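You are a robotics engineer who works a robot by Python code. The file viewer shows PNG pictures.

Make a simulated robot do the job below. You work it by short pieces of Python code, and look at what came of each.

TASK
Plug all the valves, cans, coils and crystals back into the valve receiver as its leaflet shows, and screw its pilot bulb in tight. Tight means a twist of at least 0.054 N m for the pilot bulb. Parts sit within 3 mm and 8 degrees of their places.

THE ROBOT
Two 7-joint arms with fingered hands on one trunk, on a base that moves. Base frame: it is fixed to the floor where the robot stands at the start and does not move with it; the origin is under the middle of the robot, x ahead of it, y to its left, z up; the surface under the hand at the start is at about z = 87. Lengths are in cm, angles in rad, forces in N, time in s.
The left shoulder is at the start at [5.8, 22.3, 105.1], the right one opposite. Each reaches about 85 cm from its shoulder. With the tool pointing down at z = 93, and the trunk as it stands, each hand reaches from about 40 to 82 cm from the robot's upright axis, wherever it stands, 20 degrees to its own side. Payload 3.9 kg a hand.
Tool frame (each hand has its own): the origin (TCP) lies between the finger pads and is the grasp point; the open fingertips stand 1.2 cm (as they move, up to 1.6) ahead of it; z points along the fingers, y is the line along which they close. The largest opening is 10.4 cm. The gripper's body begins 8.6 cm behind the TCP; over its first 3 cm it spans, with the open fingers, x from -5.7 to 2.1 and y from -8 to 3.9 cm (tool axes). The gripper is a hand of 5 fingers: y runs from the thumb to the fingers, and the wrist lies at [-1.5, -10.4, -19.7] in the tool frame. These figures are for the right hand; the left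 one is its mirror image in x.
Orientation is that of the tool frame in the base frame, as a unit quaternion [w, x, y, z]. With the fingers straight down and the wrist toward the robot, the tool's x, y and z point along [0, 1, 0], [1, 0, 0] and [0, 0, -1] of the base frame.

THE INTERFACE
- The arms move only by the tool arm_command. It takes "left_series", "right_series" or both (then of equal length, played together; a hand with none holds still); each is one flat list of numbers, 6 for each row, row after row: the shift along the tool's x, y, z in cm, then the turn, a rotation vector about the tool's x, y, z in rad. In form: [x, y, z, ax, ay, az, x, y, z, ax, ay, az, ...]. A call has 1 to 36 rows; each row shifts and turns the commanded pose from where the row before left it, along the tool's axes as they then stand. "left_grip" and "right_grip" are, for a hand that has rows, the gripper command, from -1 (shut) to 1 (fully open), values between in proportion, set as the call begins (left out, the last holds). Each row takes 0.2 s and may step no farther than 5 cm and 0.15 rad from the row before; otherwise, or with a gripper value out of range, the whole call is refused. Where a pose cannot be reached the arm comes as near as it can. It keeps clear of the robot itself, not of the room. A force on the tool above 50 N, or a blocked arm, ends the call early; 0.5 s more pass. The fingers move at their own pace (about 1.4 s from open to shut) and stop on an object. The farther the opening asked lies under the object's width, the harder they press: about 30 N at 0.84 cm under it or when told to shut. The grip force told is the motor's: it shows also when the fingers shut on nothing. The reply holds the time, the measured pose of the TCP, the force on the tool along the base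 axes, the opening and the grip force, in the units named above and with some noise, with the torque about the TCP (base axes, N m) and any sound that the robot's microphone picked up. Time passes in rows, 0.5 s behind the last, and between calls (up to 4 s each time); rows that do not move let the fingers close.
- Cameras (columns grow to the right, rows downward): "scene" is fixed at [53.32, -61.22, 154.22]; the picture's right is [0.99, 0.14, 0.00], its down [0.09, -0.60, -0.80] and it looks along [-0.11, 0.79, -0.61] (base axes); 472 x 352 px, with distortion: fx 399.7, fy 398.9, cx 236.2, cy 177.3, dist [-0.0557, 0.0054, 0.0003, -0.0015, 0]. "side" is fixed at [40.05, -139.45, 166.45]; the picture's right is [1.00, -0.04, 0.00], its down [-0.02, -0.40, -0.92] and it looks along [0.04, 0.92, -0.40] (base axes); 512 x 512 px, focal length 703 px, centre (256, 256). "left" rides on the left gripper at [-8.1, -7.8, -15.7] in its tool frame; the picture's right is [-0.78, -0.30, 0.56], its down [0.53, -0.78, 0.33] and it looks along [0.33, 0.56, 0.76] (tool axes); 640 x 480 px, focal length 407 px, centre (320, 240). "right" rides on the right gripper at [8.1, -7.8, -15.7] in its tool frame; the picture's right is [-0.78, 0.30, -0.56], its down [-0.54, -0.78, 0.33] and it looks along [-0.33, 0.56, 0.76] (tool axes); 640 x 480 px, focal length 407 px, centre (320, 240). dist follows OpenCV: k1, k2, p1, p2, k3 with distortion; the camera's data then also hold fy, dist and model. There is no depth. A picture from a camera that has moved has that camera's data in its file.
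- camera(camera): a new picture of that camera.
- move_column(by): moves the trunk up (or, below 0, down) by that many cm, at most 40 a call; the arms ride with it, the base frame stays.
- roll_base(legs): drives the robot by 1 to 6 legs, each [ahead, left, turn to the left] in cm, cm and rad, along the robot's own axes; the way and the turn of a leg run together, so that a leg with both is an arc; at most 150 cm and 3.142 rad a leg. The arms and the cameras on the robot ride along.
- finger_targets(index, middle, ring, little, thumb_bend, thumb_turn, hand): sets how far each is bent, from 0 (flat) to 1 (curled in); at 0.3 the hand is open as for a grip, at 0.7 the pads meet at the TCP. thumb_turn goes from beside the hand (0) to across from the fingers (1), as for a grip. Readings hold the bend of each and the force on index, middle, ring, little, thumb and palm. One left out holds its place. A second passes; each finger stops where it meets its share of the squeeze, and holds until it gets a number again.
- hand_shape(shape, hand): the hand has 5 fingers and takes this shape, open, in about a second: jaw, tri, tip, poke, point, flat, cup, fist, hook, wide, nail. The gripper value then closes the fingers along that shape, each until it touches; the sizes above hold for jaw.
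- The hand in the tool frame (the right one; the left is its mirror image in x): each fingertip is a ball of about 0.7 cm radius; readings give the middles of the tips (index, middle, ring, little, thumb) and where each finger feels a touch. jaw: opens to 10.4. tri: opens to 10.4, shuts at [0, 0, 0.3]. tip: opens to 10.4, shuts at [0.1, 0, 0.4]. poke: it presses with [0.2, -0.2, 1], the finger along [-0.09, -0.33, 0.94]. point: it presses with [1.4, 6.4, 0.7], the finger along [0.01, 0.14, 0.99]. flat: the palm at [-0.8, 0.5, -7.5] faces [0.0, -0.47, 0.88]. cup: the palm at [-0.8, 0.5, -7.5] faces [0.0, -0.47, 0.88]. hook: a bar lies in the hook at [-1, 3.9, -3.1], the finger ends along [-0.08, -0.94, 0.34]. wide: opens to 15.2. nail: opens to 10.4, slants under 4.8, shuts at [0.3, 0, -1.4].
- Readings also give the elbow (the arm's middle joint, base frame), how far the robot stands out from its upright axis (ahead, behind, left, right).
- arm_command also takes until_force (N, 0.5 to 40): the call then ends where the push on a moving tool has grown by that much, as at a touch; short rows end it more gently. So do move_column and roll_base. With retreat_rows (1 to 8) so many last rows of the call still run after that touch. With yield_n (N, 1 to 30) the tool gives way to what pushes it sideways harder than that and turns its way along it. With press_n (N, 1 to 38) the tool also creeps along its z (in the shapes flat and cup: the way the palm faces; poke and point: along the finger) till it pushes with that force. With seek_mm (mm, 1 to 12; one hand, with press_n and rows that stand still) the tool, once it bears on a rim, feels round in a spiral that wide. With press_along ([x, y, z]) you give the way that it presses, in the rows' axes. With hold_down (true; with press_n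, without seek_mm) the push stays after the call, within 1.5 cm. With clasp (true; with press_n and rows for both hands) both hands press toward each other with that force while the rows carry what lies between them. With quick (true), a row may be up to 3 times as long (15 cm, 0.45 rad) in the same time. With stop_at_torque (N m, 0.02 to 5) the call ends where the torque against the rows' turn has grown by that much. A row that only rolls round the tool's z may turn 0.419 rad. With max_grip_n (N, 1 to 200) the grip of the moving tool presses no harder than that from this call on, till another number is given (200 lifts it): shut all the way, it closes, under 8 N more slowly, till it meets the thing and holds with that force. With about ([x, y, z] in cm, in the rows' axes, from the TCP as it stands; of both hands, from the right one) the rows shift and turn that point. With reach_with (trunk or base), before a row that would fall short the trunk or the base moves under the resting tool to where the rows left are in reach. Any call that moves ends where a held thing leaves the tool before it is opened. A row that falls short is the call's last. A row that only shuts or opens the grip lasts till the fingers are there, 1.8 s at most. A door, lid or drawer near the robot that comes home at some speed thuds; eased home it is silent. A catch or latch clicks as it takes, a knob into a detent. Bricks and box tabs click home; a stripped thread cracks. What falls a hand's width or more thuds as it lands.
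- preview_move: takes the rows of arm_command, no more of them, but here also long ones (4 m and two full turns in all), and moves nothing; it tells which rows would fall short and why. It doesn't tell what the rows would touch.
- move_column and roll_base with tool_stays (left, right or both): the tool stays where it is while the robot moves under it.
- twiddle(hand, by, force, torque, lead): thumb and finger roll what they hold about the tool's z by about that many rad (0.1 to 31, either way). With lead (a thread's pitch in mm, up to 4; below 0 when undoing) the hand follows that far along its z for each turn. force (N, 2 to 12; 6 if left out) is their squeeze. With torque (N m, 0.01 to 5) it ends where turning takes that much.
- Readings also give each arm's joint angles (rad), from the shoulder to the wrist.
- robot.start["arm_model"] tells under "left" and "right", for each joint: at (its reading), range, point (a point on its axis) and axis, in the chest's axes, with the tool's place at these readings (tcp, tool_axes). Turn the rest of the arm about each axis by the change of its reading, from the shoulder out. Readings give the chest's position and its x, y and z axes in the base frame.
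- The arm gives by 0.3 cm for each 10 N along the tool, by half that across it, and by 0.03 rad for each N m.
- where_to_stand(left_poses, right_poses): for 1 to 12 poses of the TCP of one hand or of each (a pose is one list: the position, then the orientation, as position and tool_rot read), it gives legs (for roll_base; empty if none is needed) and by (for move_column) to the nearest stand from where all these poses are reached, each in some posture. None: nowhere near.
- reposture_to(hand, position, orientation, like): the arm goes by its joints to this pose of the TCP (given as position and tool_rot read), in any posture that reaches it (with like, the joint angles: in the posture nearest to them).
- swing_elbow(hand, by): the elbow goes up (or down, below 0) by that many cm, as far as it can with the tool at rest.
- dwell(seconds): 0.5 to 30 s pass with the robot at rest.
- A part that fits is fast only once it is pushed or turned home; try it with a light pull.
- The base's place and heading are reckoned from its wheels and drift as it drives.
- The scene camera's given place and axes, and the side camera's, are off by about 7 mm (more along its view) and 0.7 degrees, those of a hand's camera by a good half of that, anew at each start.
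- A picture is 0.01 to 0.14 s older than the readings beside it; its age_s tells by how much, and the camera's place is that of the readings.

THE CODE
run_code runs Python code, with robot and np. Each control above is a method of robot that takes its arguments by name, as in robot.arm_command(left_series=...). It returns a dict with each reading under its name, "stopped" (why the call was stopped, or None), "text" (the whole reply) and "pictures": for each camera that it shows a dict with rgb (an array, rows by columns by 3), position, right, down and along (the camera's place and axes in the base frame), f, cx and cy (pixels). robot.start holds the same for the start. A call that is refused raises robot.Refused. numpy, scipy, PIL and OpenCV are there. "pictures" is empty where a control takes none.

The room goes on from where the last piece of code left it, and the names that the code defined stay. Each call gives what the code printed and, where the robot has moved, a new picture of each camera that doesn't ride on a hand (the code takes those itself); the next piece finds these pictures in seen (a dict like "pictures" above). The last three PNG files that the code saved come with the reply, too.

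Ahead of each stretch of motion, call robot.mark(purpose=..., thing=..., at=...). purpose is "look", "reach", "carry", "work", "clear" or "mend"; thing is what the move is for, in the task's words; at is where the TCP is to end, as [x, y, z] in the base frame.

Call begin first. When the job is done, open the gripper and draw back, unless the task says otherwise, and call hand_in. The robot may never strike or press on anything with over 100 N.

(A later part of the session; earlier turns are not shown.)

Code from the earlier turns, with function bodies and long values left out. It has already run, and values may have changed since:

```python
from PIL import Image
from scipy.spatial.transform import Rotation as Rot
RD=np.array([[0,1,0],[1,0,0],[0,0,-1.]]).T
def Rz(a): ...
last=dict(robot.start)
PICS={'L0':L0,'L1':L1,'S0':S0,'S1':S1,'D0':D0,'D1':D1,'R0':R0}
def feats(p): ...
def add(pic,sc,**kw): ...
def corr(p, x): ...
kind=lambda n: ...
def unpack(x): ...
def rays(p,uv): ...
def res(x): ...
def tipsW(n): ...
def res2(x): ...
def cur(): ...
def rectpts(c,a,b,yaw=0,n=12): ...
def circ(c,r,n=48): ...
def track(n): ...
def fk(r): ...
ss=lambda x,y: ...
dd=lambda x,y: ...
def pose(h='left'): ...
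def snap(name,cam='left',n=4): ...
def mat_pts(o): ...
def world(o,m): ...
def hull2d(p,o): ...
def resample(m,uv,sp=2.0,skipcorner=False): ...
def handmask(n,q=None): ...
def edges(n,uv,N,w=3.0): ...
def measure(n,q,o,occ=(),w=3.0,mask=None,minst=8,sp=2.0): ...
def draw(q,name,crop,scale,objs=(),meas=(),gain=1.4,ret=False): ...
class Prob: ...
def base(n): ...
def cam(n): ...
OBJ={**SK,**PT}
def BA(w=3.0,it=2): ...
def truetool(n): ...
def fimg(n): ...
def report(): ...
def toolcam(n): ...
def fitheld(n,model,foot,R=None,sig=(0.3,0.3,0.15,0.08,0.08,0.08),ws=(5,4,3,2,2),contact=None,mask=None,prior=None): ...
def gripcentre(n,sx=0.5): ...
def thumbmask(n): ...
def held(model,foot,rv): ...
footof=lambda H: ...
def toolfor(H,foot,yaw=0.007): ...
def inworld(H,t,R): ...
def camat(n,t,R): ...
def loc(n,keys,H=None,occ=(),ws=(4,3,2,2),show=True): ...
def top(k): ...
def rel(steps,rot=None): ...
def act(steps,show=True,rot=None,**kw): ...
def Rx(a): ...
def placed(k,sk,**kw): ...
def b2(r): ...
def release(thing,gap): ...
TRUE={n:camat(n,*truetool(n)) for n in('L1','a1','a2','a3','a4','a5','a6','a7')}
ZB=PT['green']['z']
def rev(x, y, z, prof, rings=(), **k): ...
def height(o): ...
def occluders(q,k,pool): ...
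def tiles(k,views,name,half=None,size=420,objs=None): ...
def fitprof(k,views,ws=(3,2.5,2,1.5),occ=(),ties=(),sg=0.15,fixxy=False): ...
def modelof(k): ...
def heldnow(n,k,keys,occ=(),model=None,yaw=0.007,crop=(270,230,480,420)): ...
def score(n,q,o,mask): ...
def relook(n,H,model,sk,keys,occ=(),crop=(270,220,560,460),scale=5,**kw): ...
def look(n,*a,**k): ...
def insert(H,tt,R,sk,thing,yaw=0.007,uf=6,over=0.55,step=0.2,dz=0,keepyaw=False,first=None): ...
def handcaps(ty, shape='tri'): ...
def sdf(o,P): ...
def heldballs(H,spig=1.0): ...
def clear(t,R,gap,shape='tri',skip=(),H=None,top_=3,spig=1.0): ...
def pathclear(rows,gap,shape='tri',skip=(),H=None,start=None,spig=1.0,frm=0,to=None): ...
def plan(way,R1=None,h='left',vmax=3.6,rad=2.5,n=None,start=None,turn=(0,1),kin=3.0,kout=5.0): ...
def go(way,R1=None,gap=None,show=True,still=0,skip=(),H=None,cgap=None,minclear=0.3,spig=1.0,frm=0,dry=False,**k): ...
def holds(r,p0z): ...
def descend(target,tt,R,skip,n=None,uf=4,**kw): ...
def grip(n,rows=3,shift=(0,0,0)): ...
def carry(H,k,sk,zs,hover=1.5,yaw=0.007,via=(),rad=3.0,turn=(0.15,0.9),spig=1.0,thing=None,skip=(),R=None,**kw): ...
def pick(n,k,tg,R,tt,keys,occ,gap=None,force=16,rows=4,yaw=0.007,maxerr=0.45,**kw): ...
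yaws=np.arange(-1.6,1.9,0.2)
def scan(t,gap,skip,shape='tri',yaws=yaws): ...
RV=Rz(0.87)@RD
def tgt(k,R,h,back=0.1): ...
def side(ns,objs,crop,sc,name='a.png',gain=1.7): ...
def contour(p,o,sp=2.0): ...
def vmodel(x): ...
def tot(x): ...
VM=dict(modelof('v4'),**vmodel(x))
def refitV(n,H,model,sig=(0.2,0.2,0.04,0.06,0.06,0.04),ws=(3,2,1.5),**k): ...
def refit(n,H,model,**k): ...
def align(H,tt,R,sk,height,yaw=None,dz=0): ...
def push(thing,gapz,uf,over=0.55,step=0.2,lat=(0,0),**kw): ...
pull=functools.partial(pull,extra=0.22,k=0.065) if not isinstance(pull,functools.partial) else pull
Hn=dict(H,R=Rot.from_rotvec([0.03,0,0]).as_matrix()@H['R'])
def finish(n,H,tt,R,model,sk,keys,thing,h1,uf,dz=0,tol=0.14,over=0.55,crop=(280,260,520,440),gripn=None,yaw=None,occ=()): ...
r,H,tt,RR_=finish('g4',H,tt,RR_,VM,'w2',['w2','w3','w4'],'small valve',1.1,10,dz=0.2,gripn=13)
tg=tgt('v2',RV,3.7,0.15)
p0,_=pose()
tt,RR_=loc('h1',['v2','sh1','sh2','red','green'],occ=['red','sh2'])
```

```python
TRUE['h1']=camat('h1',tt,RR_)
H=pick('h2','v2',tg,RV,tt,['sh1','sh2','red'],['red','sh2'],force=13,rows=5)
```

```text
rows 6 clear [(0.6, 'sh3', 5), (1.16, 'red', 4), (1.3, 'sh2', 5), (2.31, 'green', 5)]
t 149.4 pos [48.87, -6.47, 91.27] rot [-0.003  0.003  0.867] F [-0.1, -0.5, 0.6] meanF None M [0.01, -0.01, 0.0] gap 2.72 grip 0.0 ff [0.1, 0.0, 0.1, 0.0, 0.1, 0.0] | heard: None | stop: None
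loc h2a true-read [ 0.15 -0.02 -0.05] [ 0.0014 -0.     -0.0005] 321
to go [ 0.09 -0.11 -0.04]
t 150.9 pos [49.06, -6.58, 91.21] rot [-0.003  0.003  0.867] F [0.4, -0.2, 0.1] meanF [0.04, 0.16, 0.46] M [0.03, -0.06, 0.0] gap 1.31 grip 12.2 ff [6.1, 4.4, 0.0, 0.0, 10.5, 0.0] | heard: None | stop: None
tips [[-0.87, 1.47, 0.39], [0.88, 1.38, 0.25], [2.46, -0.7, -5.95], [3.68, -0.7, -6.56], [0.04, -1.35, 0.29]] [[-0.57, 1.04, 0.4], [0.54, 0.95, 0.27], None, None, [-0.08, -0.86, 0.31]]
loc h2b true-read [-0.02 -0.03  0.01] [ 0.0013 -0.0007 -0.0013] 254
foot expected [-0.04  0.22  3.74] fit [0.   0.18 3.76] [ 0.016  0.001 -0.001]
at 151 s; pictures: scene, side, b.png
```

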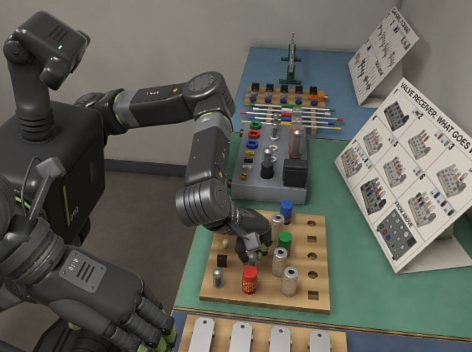

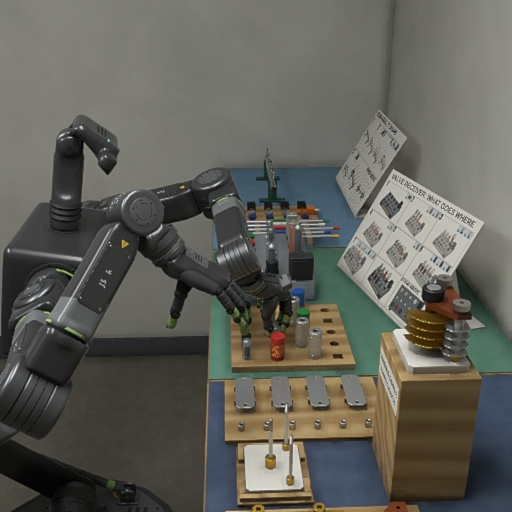

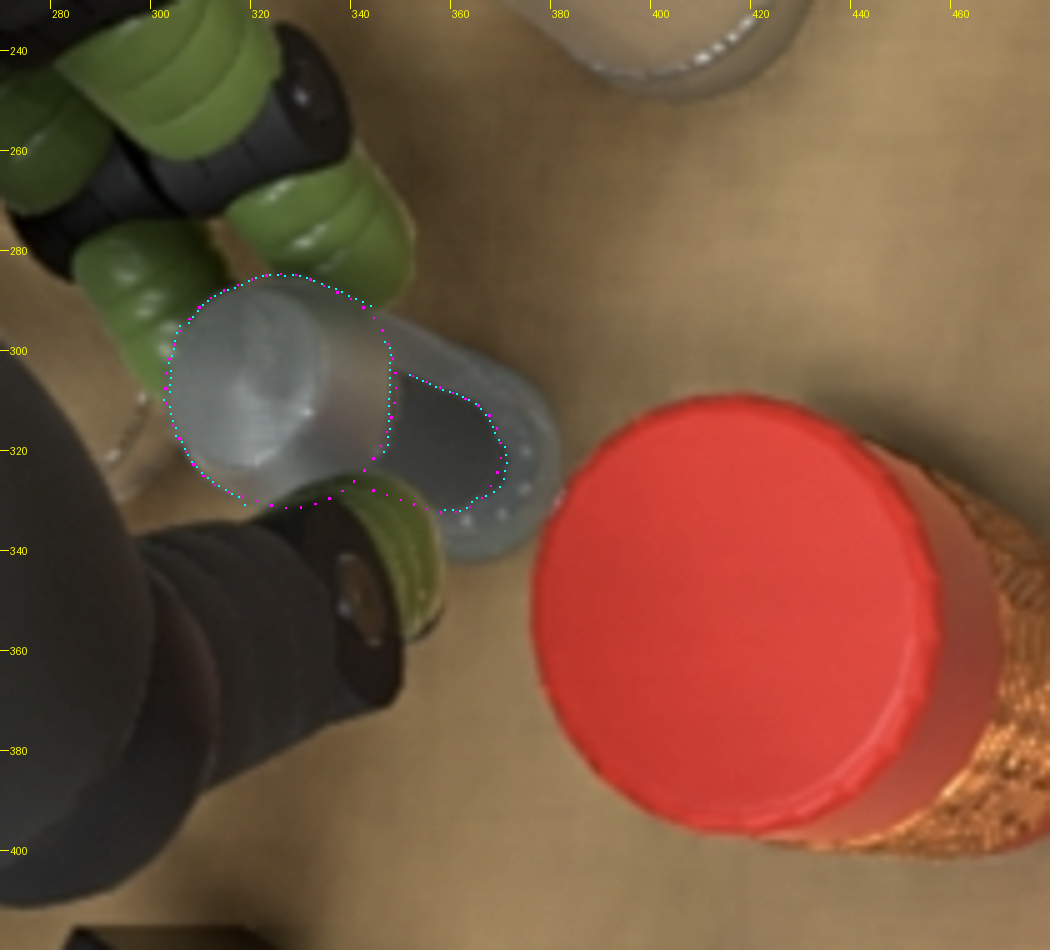

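```python
r=carry(H,'v2','w3',100.6,hover=1.55,yaw=0.13,via=[(45.6,21,102)],rad=[2.2,6,3],spig=0.85,thing='small valve',minclear=0.45)
H,tt,RR_=look('h3',H,VM,'w3',['w3','w4'],crop=(270,240,640,480),scale=4)
```

```text
rows 19 clear [(0.7, 'w3', 18), (0.87, 'sh3', 0), (1.0, 'blkv', 11), (1.38, 'chassis', 18)]
t 155.3 pos [50.71, 33.79, 97.76] rot [ 0.007 -0.013  0.992] F [0.6, 0.3, 0.3] meanF None M [0.04, -0.03, 0.01] gap 1.39 grip 9.0 ff [5.3, 3.3, 0.0, 0.0, 8.4, 0.1] | heard: None | stop: None
held [0.06 0.21 3.73] moved [ 0.05  0.03 -0.03] [-0.021  0.021  0.004] score 3.63
loc h3 true-read [-0.06  0.05  0.02] [ 0.0001  0.0002 -0.0006] 125
foot - socket [-0.1   0.2   1.86] tilt [0.032 0.005 0.131]
at 155 s; pictures: scene, side, a.png
```

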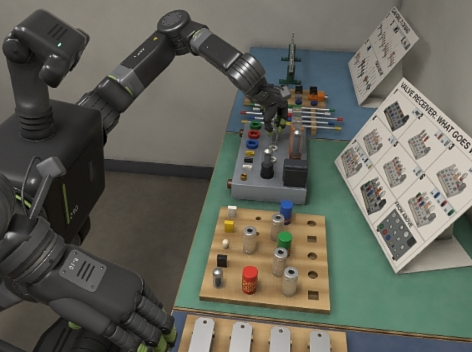

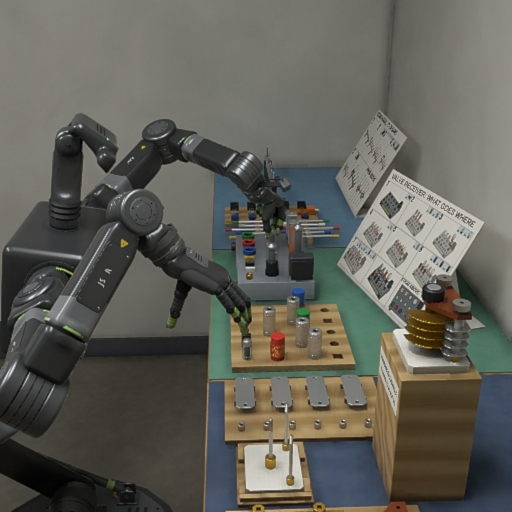

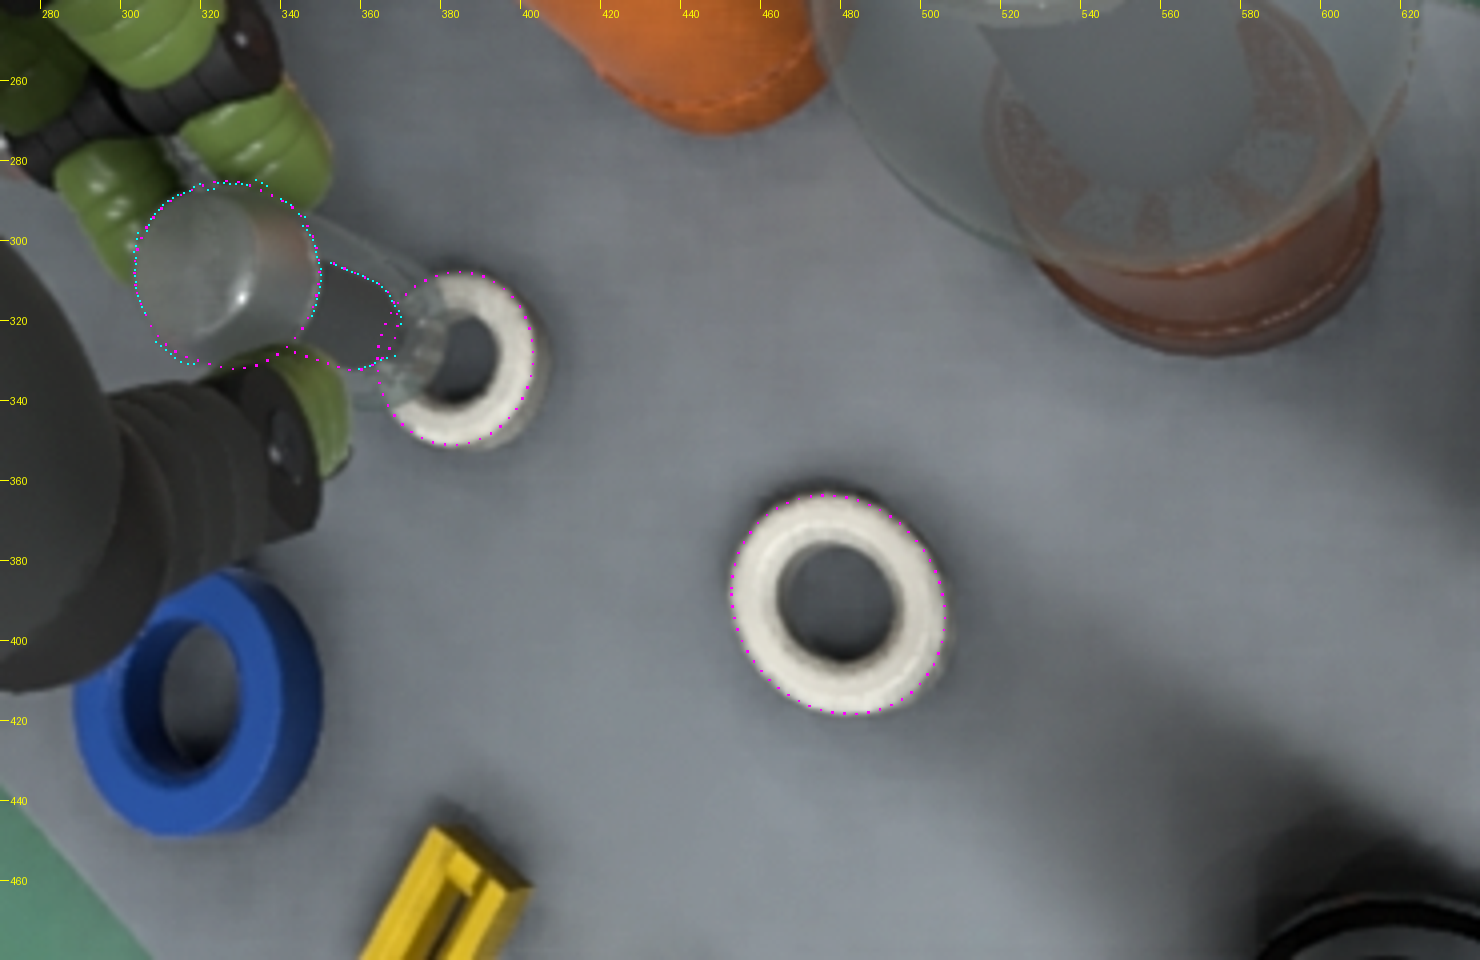

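```python
r,H,tt,RR_=finish('h4',H,tt,RR_,VM,'w3',['w3','w4'],'small valve',1.1,10,dz=0.2,gripn=13)
```

```text
align [ 0.07 -0.08 -0.75] [-0.031 -0.007 -0.   ]
t 156.2 pos [50.79, 33.81, 96.95] rot [-0.025 -0.01   0.992] F [1.2, -0.7, -0.3] meanF None M [-0.01, 0.03, 0.0] gap 1.39 grip 8.9 ff [5.3, 3.4, 0.0, 0.0, 8.5, 0.1] | heard: None | stop: None
held [0.   0.13 3.71] moved [-0.05 -0.08 -0.02] [ 0.017 -0.011  0.001] score 3.52
loc h4a true-read [-0.09  0.01 -0.01] [-0.      0.0002 -0.0003] 122
foot - socket [-0.   -0.03  1.03] tilt [-0.018 -0.005  0.129]
seat z (reading) 96.12
t 158.1 pos [50.66, 33.74, 96.01] rot [-0.025 -0.016  0.99 ] F [0.0, -0.3, 7.6] meanF None M [0.05, -0.03, 0.04] gap 1.48 grip 13.0 ff [10.1, 7.7, 0.1, 0.0, 12.9, 0.0] | heard: snap | stop: None
held [-0.05  0.12  3.65] moved [-0.05 -0.01 -0.06] [-0.01  -0.016 -0.001] score 3.54
loc h4b true-read [-0.01 -0.04 -0.04] [ 0.0001 -0.      0.0002] 92
foot - socket [ 0.   -0.17  0.13] tilt [-0.017 -0.03   0.129]
at 158 s; pictures: scene, side, a.png
```

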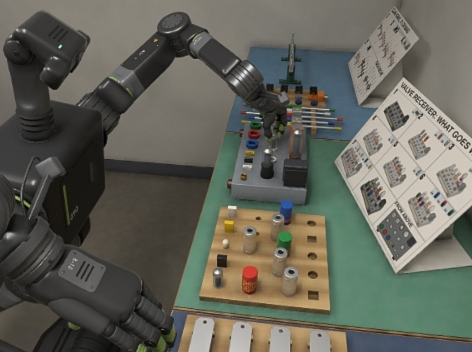

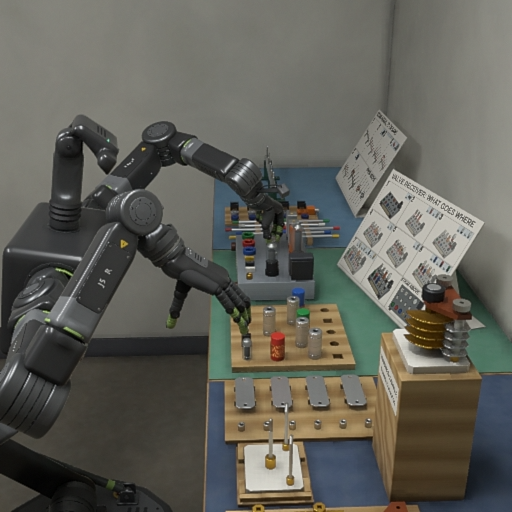

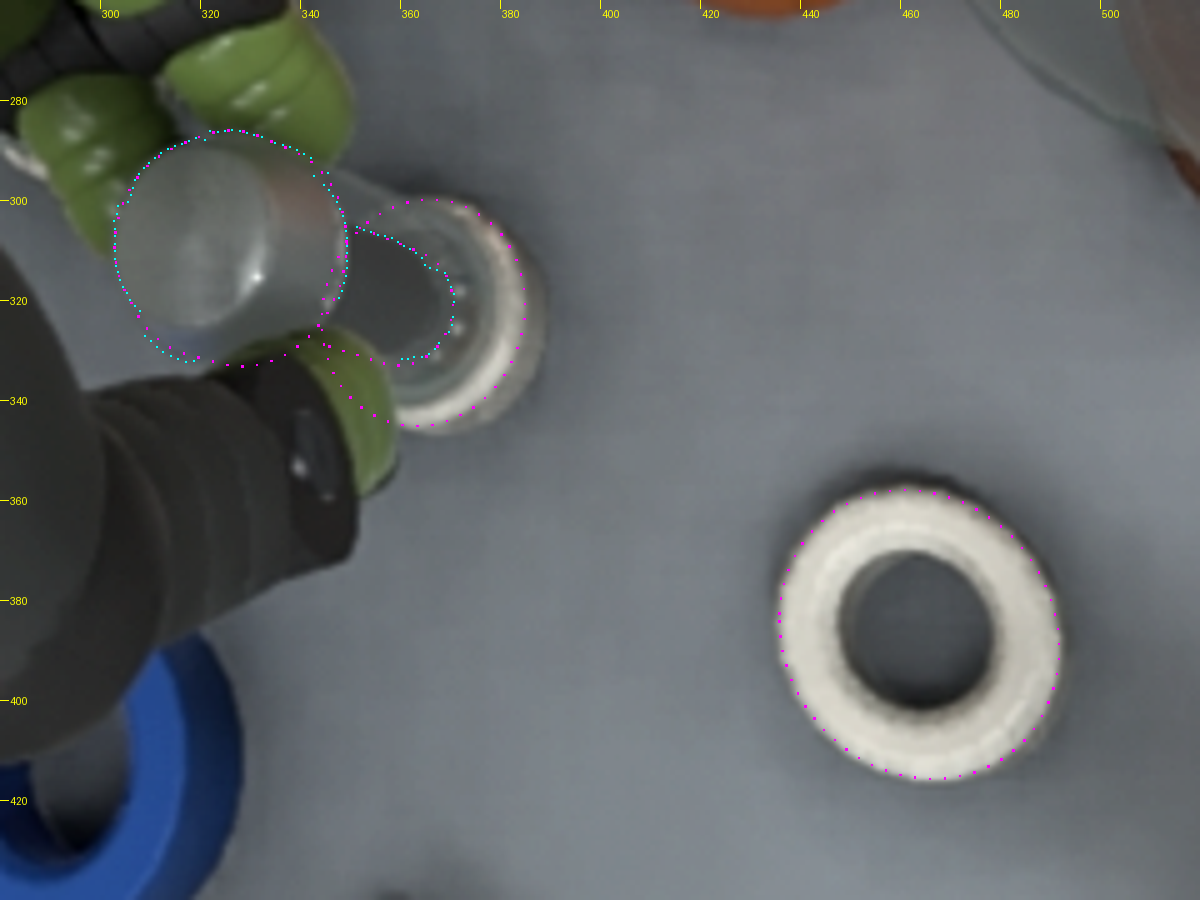

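```python
assert pull('small valve')
placed('v2','w3');OBJ['v2']['z']+=0.18
release('small valve',2.7)
tg=tgt('v1',RV,3.7,0.15)
robot.mark(purpose='reach',thing='small valve',at=list(tg))
p0,_=pose()
r=go([p0+[0,0,4.5],(45.3,23,101.8),tg+[0,0,7.5],tg+[0,0,3.6]],RV,rad=[1.8,5,3.5],turn=(0.2,0.9),skip=['v2'])
snap('i1');tt,RR_=loc('i1',['v1','sh1','sh2','red'],occ=['red'])
draw(camat('i1',tt,RR_),'a.png',(250,100,640,430),3,[OBJ[k] for k in ('v1','sh1','sh2','red')])
```

```text
pull: d 0.71 dz 0.05 F [-0.2, 1.3, -4.8] meanF [0.28, 0.71, -3.46] heard None None
t 161.6 pos [50.67, 33.69, 96.13] rot [-0.025 -0.01   0.989] F [0.0, -0.3, 0.1] meanF [0.29, 0.32, -0.2] M [0.02, 0.03, 0.02] gap 2.71 grip 0.0 ff [0.0, 0.0, 0.0, 0.0, 0.0, 0.0] | heard: None | stop: None
rows 19 clear [(1.27, 'v3', 0), (1.69, 'ifA', 0), (1.77, 'blkv', 6), (2.06, 'v1', 18)]
t 165.9 pos [42.71, -11.97, 94.93] rot [-0.003  0.003  0.873] F [-0.1, 0.1, 0.0] meanF None M [0.04, -0.02, -0.02] gap 2.73 grip 0.0 ff [0.1, 0.0, 0.0, 0.1, 0.0, 0.1] | heard: None | stop: None
loc i1 true-read [0.05 0.05 0.06] [ 0.0006 -0.0001  0.0002] 259
at 166 s; pictures: scene, side, a.png
```

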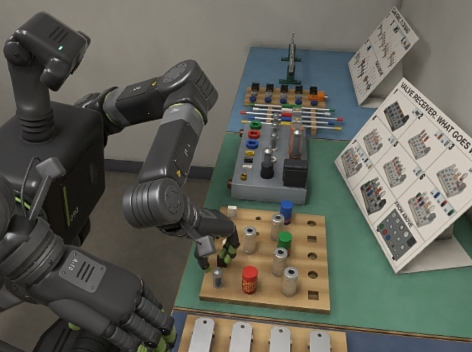

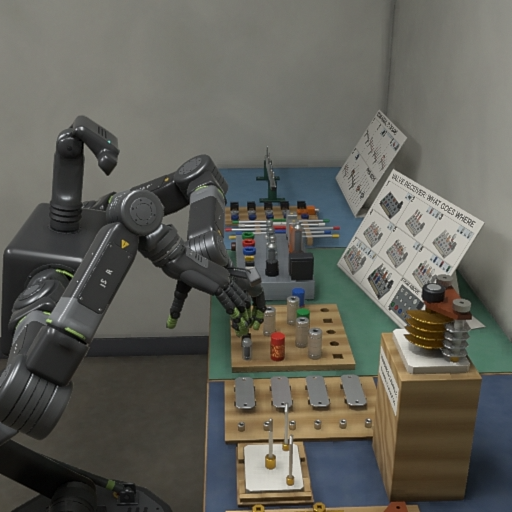

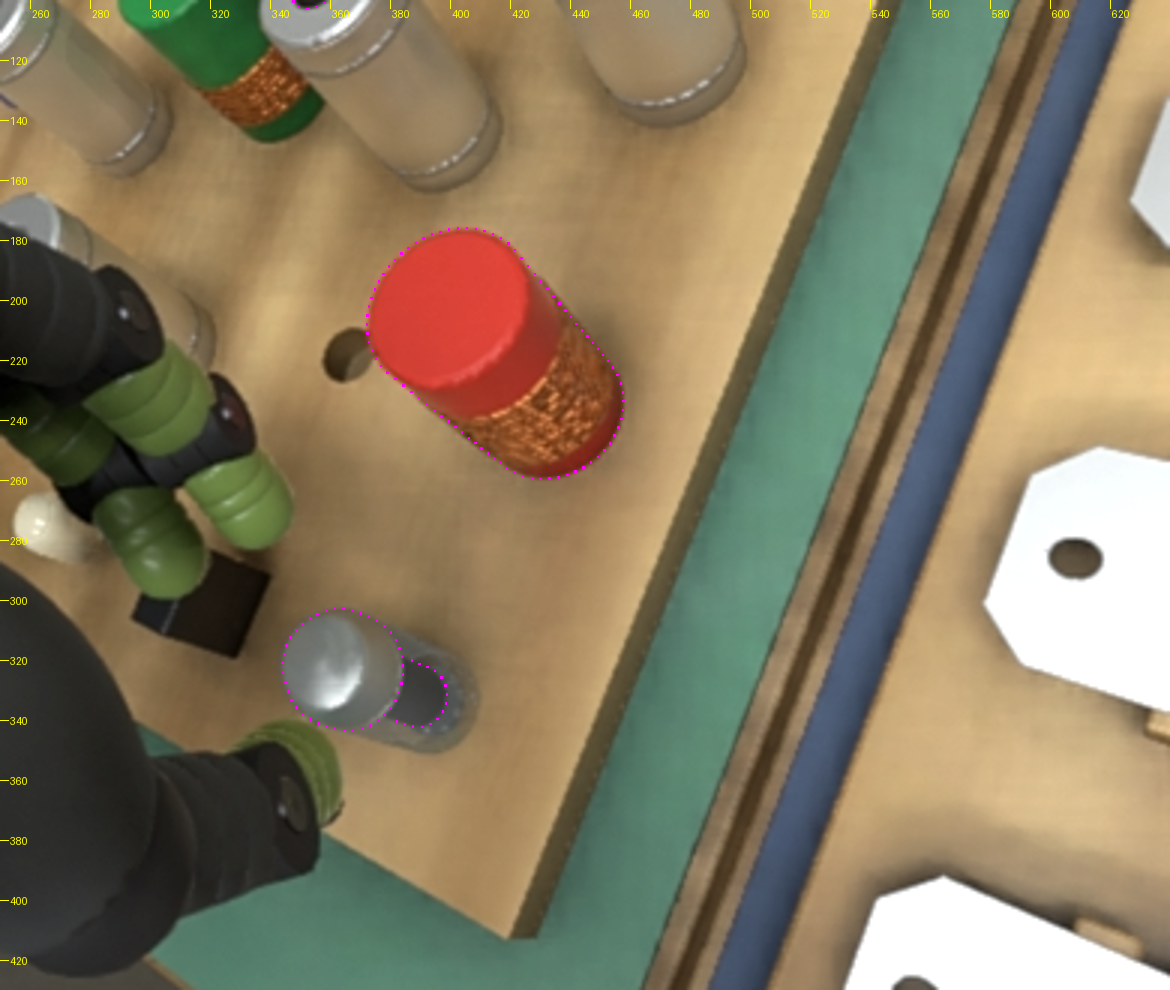

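```python
TRUE['i1']=camat('i1',tt,RR_)
H=pick('i2','v1',tg,RV,tt,['sh1','sh2','red'],['red'],force=13,rows=5)
assert last['left_finger forces'][4]>3 and abs(H['x'])<0.3
r=carry(H,'v1','w4',99,hover=1.55,yaw=0.13,via=[(44.7,22,102),(47.5,27.6,102)],rad=[3,4,2,2.5],spig=0.85,thing='small valve',minclear=0.45)
H,tt,RR_=look('i3',H,VM,'w4',['w4','br'],crop=(270,200,640,480),scale=4)
```

```text
rows 6 clear [(1.75, 'kblk', 5), (1.87, 'red', 5), (2.56, 'board', 5), (4.73, 'sh3', 5)]
t 168.0 pos [42.67, -11.86, 91.22] rot [-0.003  0.003  0.873] F [0.0, -0.1, 0.2] meanF None M [0.0, 0.04, -0.02] gap 2.73 grip 0.1 ff [0.1, 0.0, 0.0, 0.1, 0.0, 0.0] | heard: None | stop: None
loc i2a true-read [0.06 0.06 0.01] [0.0003 0.001  0.0003] 279
to go [ 0.02 -0.04 -0.05]
t 169.7 pos [42.69, -11.85, 91.2] rot [-0.003  0.003  0.873] F [-0.2, 0.4, 0.6] meanF [-0.01, 0.18, 0.01] M [0.04, -0.04, -0.01] gap 1.31 grip 9.9 ff [5.1, 3.8, 0.0, 0.0, 8.8, 0.0] | heard: None | stop: None
tips [[-0.99, 1.31, 0.39], [0.9, 1.3, 0.45], [2.34, -0.7, -6.18], [3.56, -0.83, -6.77], [-0.01, -1.59, 0.24]] [[-0.68, 0.86, 0.42], [0.7, 0.77, 0.4], None, None, [-0.02, -0.98, 0.18]]
loc i2b true-read [ 0.08  0.03 -0.03] [ 0.0004  0.0015 -0.0003] 200
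foot expected [-0.    0.14  3.69] fit [0.05 0.08 3.67] [-0.008  0.003 -0.001]
rows 19 clear [(0.7, 'w4', 18), (1.38, 'chassis', 18), (1.57, 'orange', 18), (1.93, 'rect', 18)]
t 173.8 pos [51.18, 28.13, 97.64] rot [-0.001  0.01   0.984] F [-0.3, -0.1, 0.7] meanF None M [0.04, -0.01, 0.0] gap 1.11 grip 12.9 ff [7.8, 6.4, 0.0, 0.1, 12.5, 0.0] | heard: None | stop: None
held [0.05 0.05 3.66] moved [ 0.   -0.04 -0.01] [ 0.01   0.008 -0.001] score 3.43
loc i3 true-read [-0.01  0.08  0.06] [ 0.0002 -0.0003  0.0004] 113
foot - socket [0.24 0.14 1.84] tilt [0.003 0.016 0.121]
at 174 s; pictures: scene, side, b.png, a.png
```

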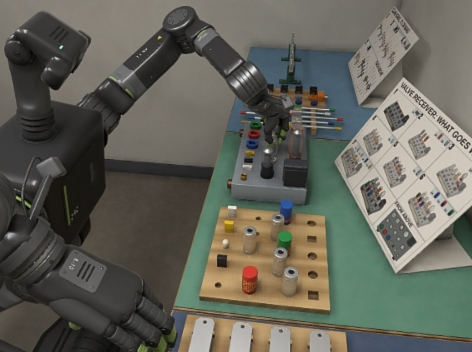

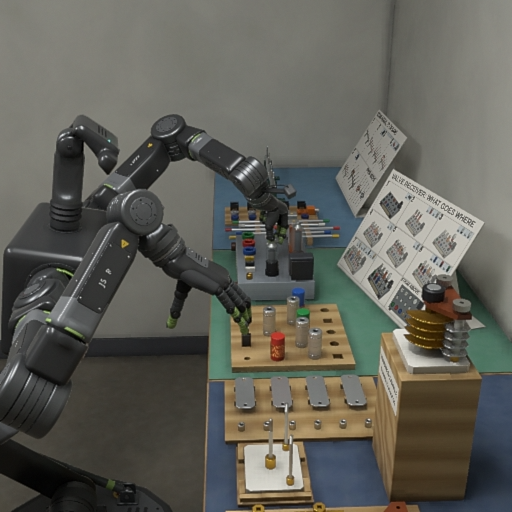

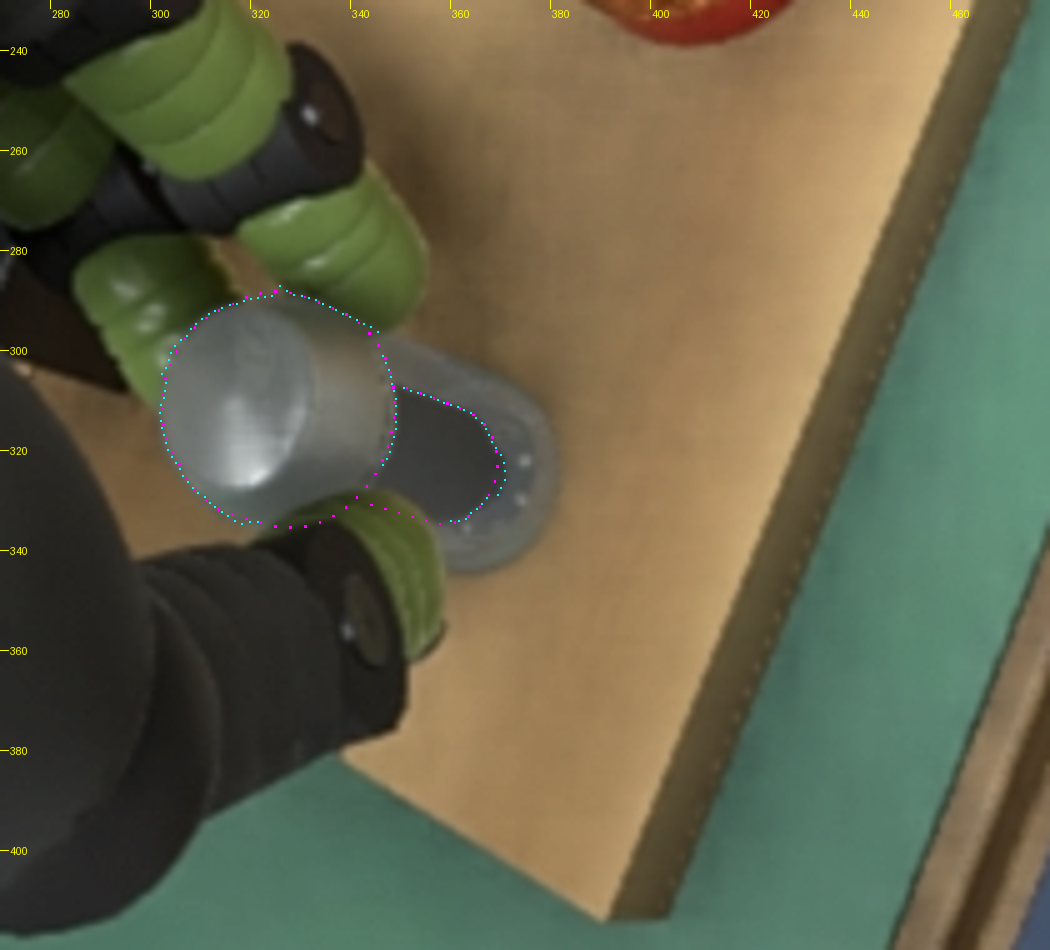

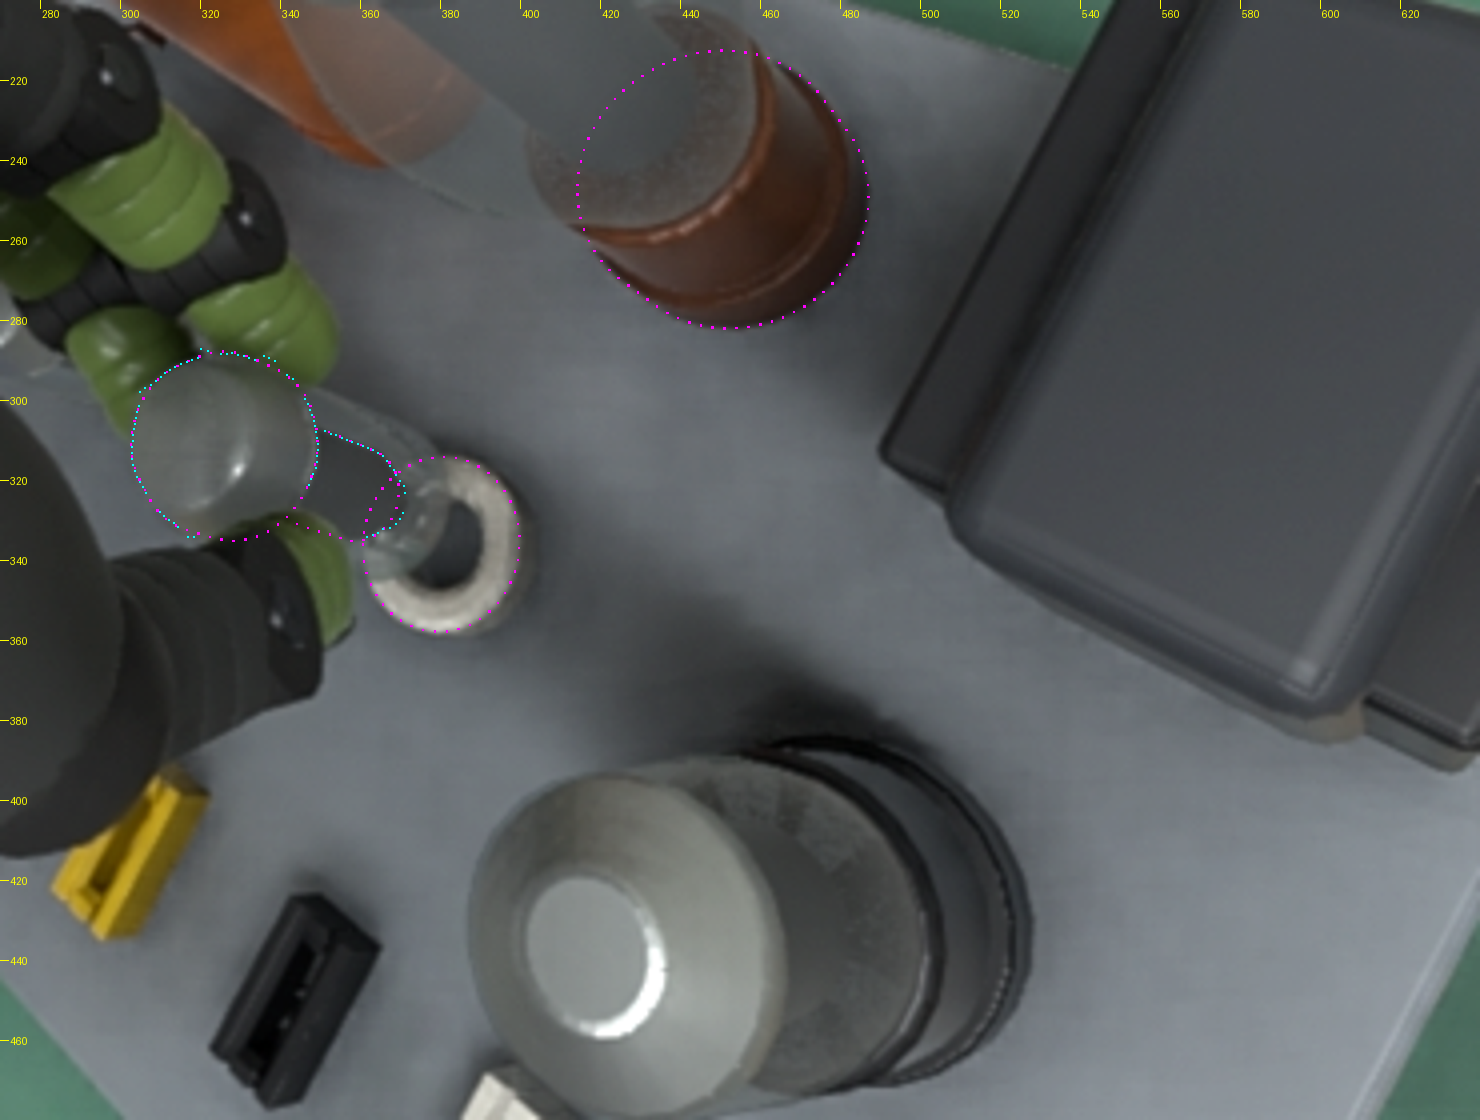

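```python
TRUE['i3']=camat('i3',tt,RR_);HI3=H
r,H,tt,RR_=finish('i4',H,tt,RR_,VM,'w4',['w4','br'],'small valve',1.1,10,dz=0.2,gripn=13,occ=['rect'])
```

```text
align [-0.3  -0.13 -0.74] [-0.002 -0.016 -0.   ]
t 174.7 pos [50.83, 27.93, 96.98] rot [-0.013 -0.004  0.987] F [0.0, 0.1, 0.2] meanF None M [0.01, 0.02, -0.04] gap 1.11 grip 13.1 ff [7.7, 6.4, 0.0, 0.1, 12.4, 0.0] | heard: None | stop: None
held [0.07 0.06 3.65] moved [ 0.02  0.01 -0.01] [-0.004  0.005 -0.001] score 3.69
loc i4a true-read [ 0.01  0.07 -0.01] [ 0.0002 -0.      0.0002] 111
foot - socket [-0.03 -0.07  1.12] tilt [0.005 0.    0.125]
seat z (reading) 96.06
t 176.7 pos [50.9, 27.95, 95.92] rot [-0.013 -0.013  0.987] F [-0.2, 1.1, 9.5] meanF None M [0.04, 0.0, 0.0] gap 1.2 grip 12.9 ff [8.1, 8.1, 0.0, 0.0, 13.5, 0.0] | heard: snap | stop: None
held [0.2  0.11 3.61] moved [ 0.13  0.05 -0.04] [-0.023  0.025 -0.001] score 3.76
loc i4b true-read [-0.02  0.06  0.03] [ 0.0001  0.0001 -0.0003] 114
foot - socket [-0.04  0.07  0.13] tilt [ 0.042 -0.001  0.125]
at 177 s; pictures: scene, side, a.png
```

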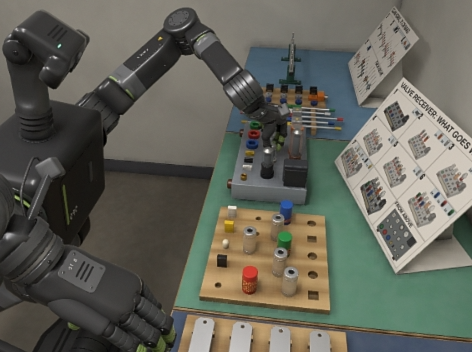

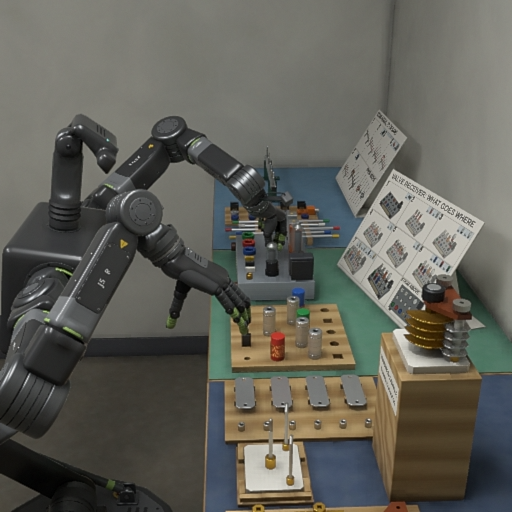

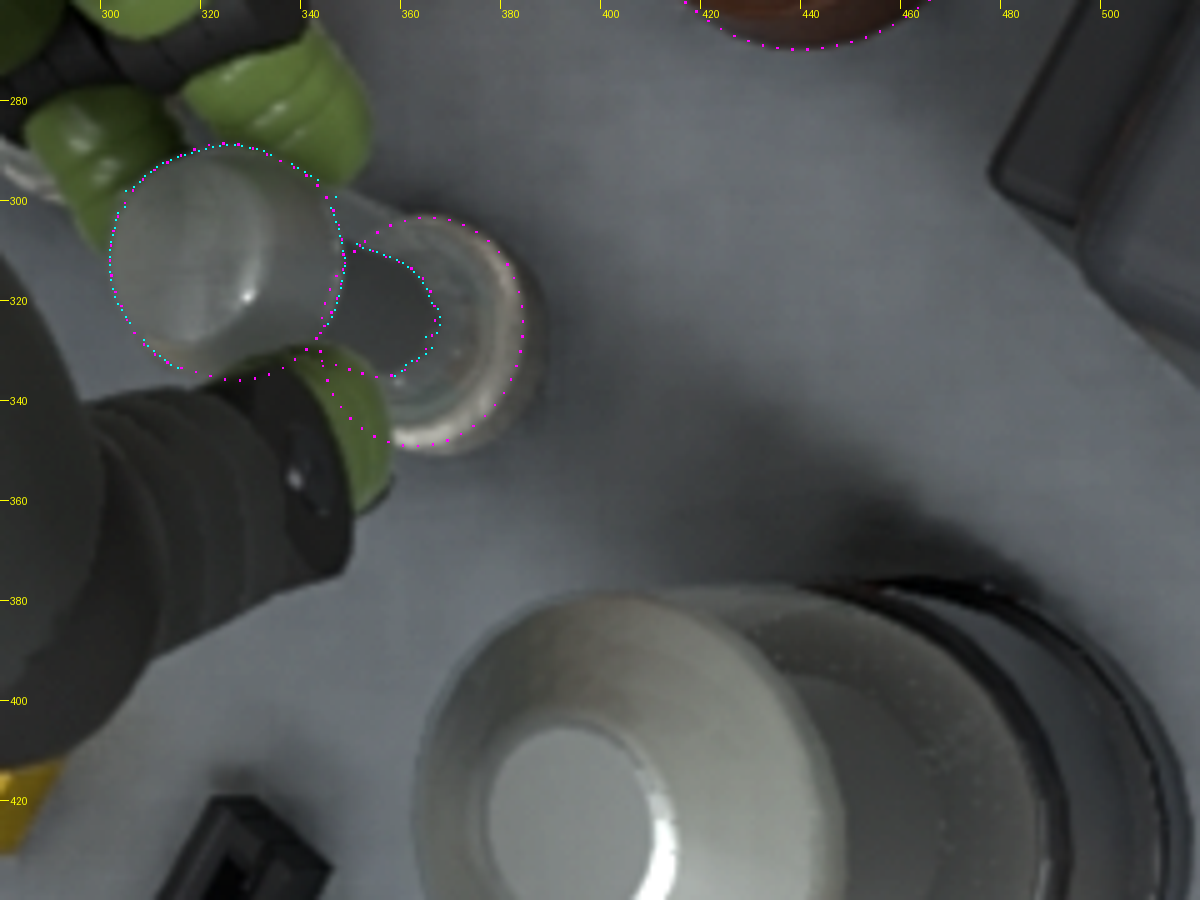

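```python
placed('v1','w4');OBJ['v1']['z']+=0.18
for i in '1234':
    o=OBJ['sh'+i];OBJ['sh'+i]=rev(o['x'],o['y'],ZB,[(0,1.36),(6.05,1.36),(6.17,1.27)],[(6.17,0.585)])
tiles('sh4',['f1','g1','d1'],'a.png',size=480);tiles('sh1',['h1','a3','a5'],'b.png',size=480)
print('yaw ',' '.join('%5.1f'%y for y in yaws))
for k in('sh1','sh2','sh3','sh4'): print(k,scan(footof(OBJ[k])+[0,0,5.6],3.5,[k,'board']))
for k,v in(('w1','v4'),('w2','v3'),('w3','v2'),('w4','v1')): print(k,' ',scan(footof(OBJ[k])+[0,0,5.6],3.5,[k,v,'chassis']))
p=TRUE['e3'];im=Image.fromarray(PICS['a6']['rgb']).crop((340,50,480,190)).resize((1120,1120),Image.LANCZOS).rotate(-42,Image.BICUBIC);im.save('c.png')
```

```text
yaw   -1.6  -1.4  -1.2  -1.0  -0.8  -0.6  -0.4  -0.2  -0.0   0.2   0.4   0.6   0.8   1.0   1.2   1.4   1.6   1.8
sh1   0.9   0.5   0.3   0.4   0.6   1.0   1.5   2.1   2.6   2.9   2.9   2.6   2.1   1.5   0.9   0.3  -0.1  -0.2
sh2  -0.0  -0.2  -0.1  -0.1  -0.1   0.2   0.7   1.3   1.9   2.1   1.6   1.1   0.6   0.3   0.3   0.5   0.4   0.4
sh3   3.9   3.5   2.9   2.6   2.6   2.4   2.0   1.9   2.1   1.9   1.7   1.7   2.0   2.0   2.2   2.6   3.2   3.8
sh4   0.0   0.0   0.3   0.1   0.1   0.4   0.8   1.3   1.8   2.1   1.6   1.1   0.8   0.6   0.7   0.8   0.5   0.3
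w1     1.1   1.2   1.2   1.4   0.6   0.1  -0.1  -0.2  -0.1   0.2   0.3   0.6   1.1   1.9   1.8   1.6   1.5   1.6
w2     1.2   1.2   1.2   1.4   0.6   0.1  -0.2  -0.2  -0.1   0.2   0.3   0.5   1.1   1.4   1.0   1.0   1.2   1.1
w3     1.1   1.2   0.9   0.6   0.4  -0.4  -0.9  -0.8  -0.4  -0.4   0.1   0.8   1.5   1.4   1.1   1.0   1.2   1.2
w4    -0.0  -0.5  -0.8  -0.5  -0.3  -1.1  -1.6  -1.2  -0.8  -0.6  -0.1   0.6   1.0   1.2   1.1   1.0   1.2   1.1
at 177 s; pictures: a.png, b.png, c.png
```

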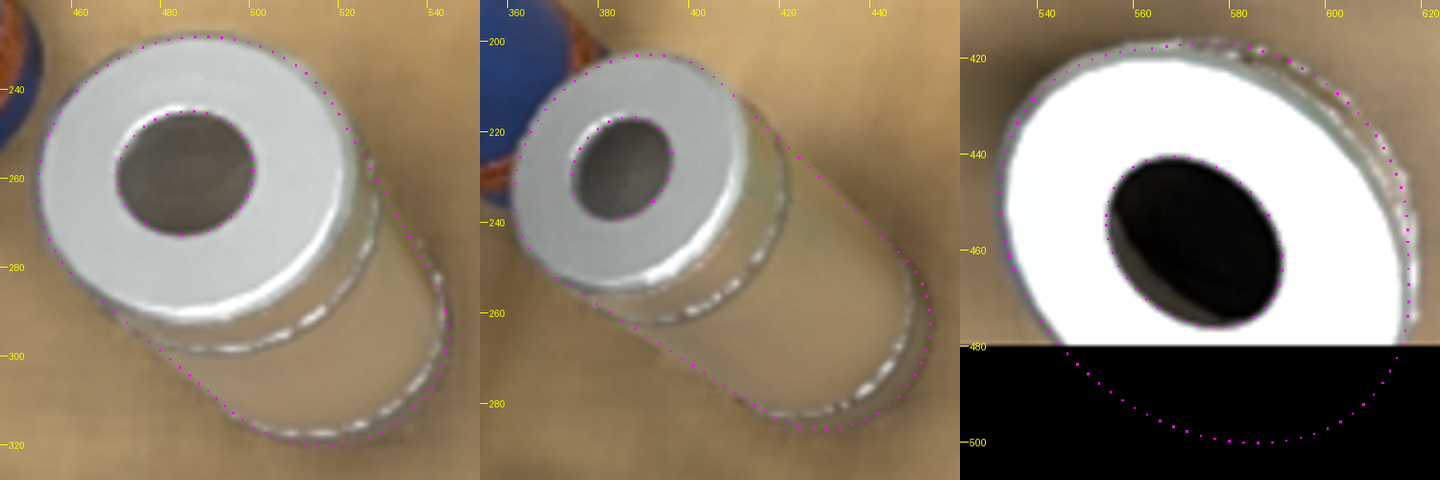

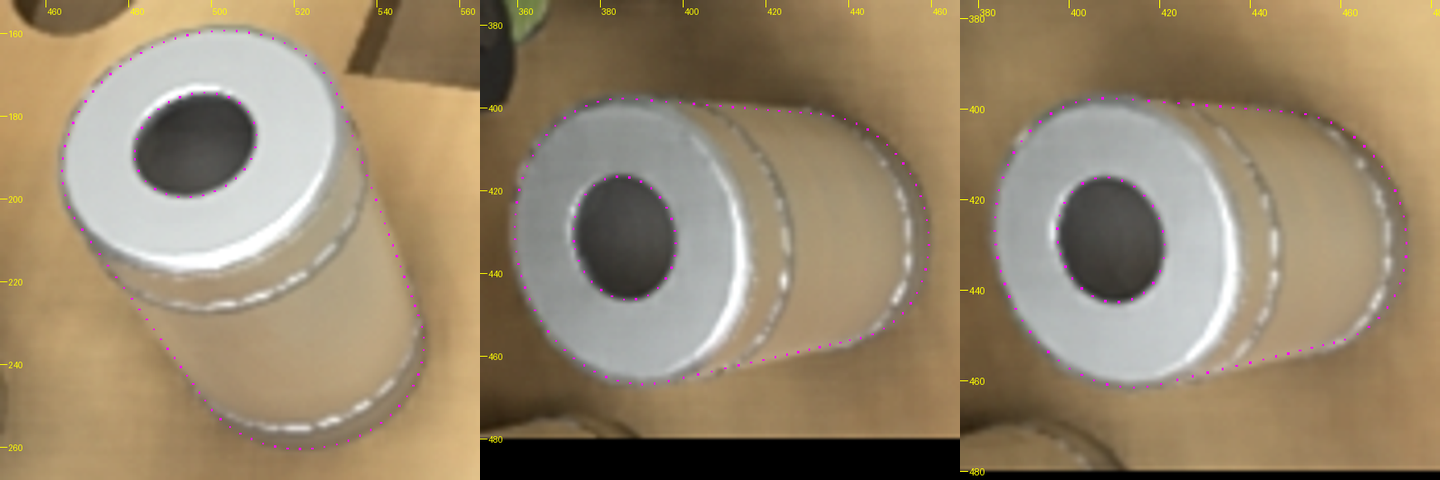

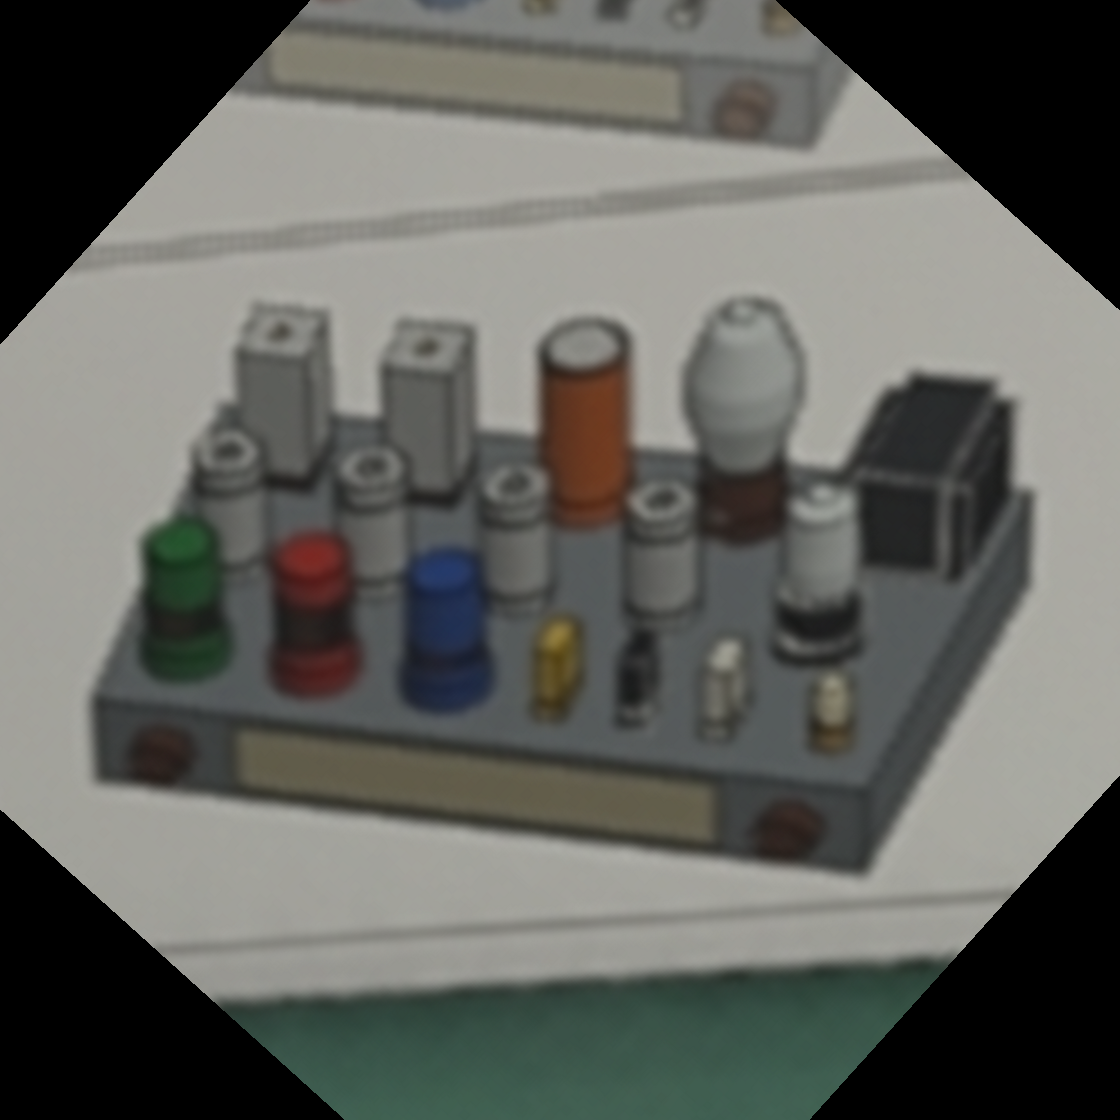

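```python
assert pull('small valve')
release('small valve',2.8)
RS=Rz(0.55)@RD
for i in '1234': OBJ['sh'+i]['only']=True
tg=tgt('sh4',RS,5.65,0.08)
robot.mark(purpose='reach',thing='shield can',at=list(tg))
p0,_=pose()
r=go([p0+[0,0,6.3],(52,17,102.3),tg+[0,0,6.5],tg+[0,0,3.0]],RS,rad=[1.2,4,3],turn=(0.3,0.9),skip=['v1'],dry=True)
r=go([p0+[0,0,6.3],(52,17,102.3),tg+[0,0,6.5],tg+[0,0,3.0]],RS,rad=[1.2,4,3],turn=(0.3,0.9),skip=['v1'],gap=3.7)
snap('j1');tt,RR_=loc('j1',['sh4','green','sh2','sh3','blue'],occ=['sh2','sh3','sh4'])
draw(camat('j1',tt,RR_),'a.png',(250,150,640,480),3,[OBJ[k] for k in ('sh4','green','sh2','sh3','blue')])
```

```text
pull: d 0.84 dz 0.17 F [0.1, 0.2, -7.2] meanF [-0.3, 0.65, -6.77] heard None None
t 180.1 pos [50.94, 27.98, 96.06] rot [-0.013 -0.004  0.987] F [0.5, 0.4, -0.5] meanF [-0.09, 0.32, -0.2] M [0.01, -0.02, 0.01] gap 2.85 grip 0.0 ff [0.0, 0.0, 0.1, 0.1, 0.0, 0.0] | heard: None | stop: None
rows 14 clear [(1.26, 'v2', 0), (1.27, 'orange', 0), (1.53, 'blkv', 4), (1.53, 'rect', 4)]
rows 14 clear [(1.11, 'v2', 0), (1.14, 'orange', 0), (1.35, 'rect', 4), (1.53, 'blkv', 4)]
t 183.2 pos [53.98, 3.18, 96.42] rot [-0.001  0.001  0.549] F [-1.0, 0.1, 0.6] meanF None M [0.01, 0.02, -0.01] gap 3.61 grip 0.1 ff [0.0, 0.0, 0.1, 0.0, 0.0, 0.0] | heard: None | stop: None
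loc j1 true-read [-0.16  0.04  0.08] [ 0.0014 -0.0006  0.0011] 287
at 183 s; pictures: scene, side, a.png
```

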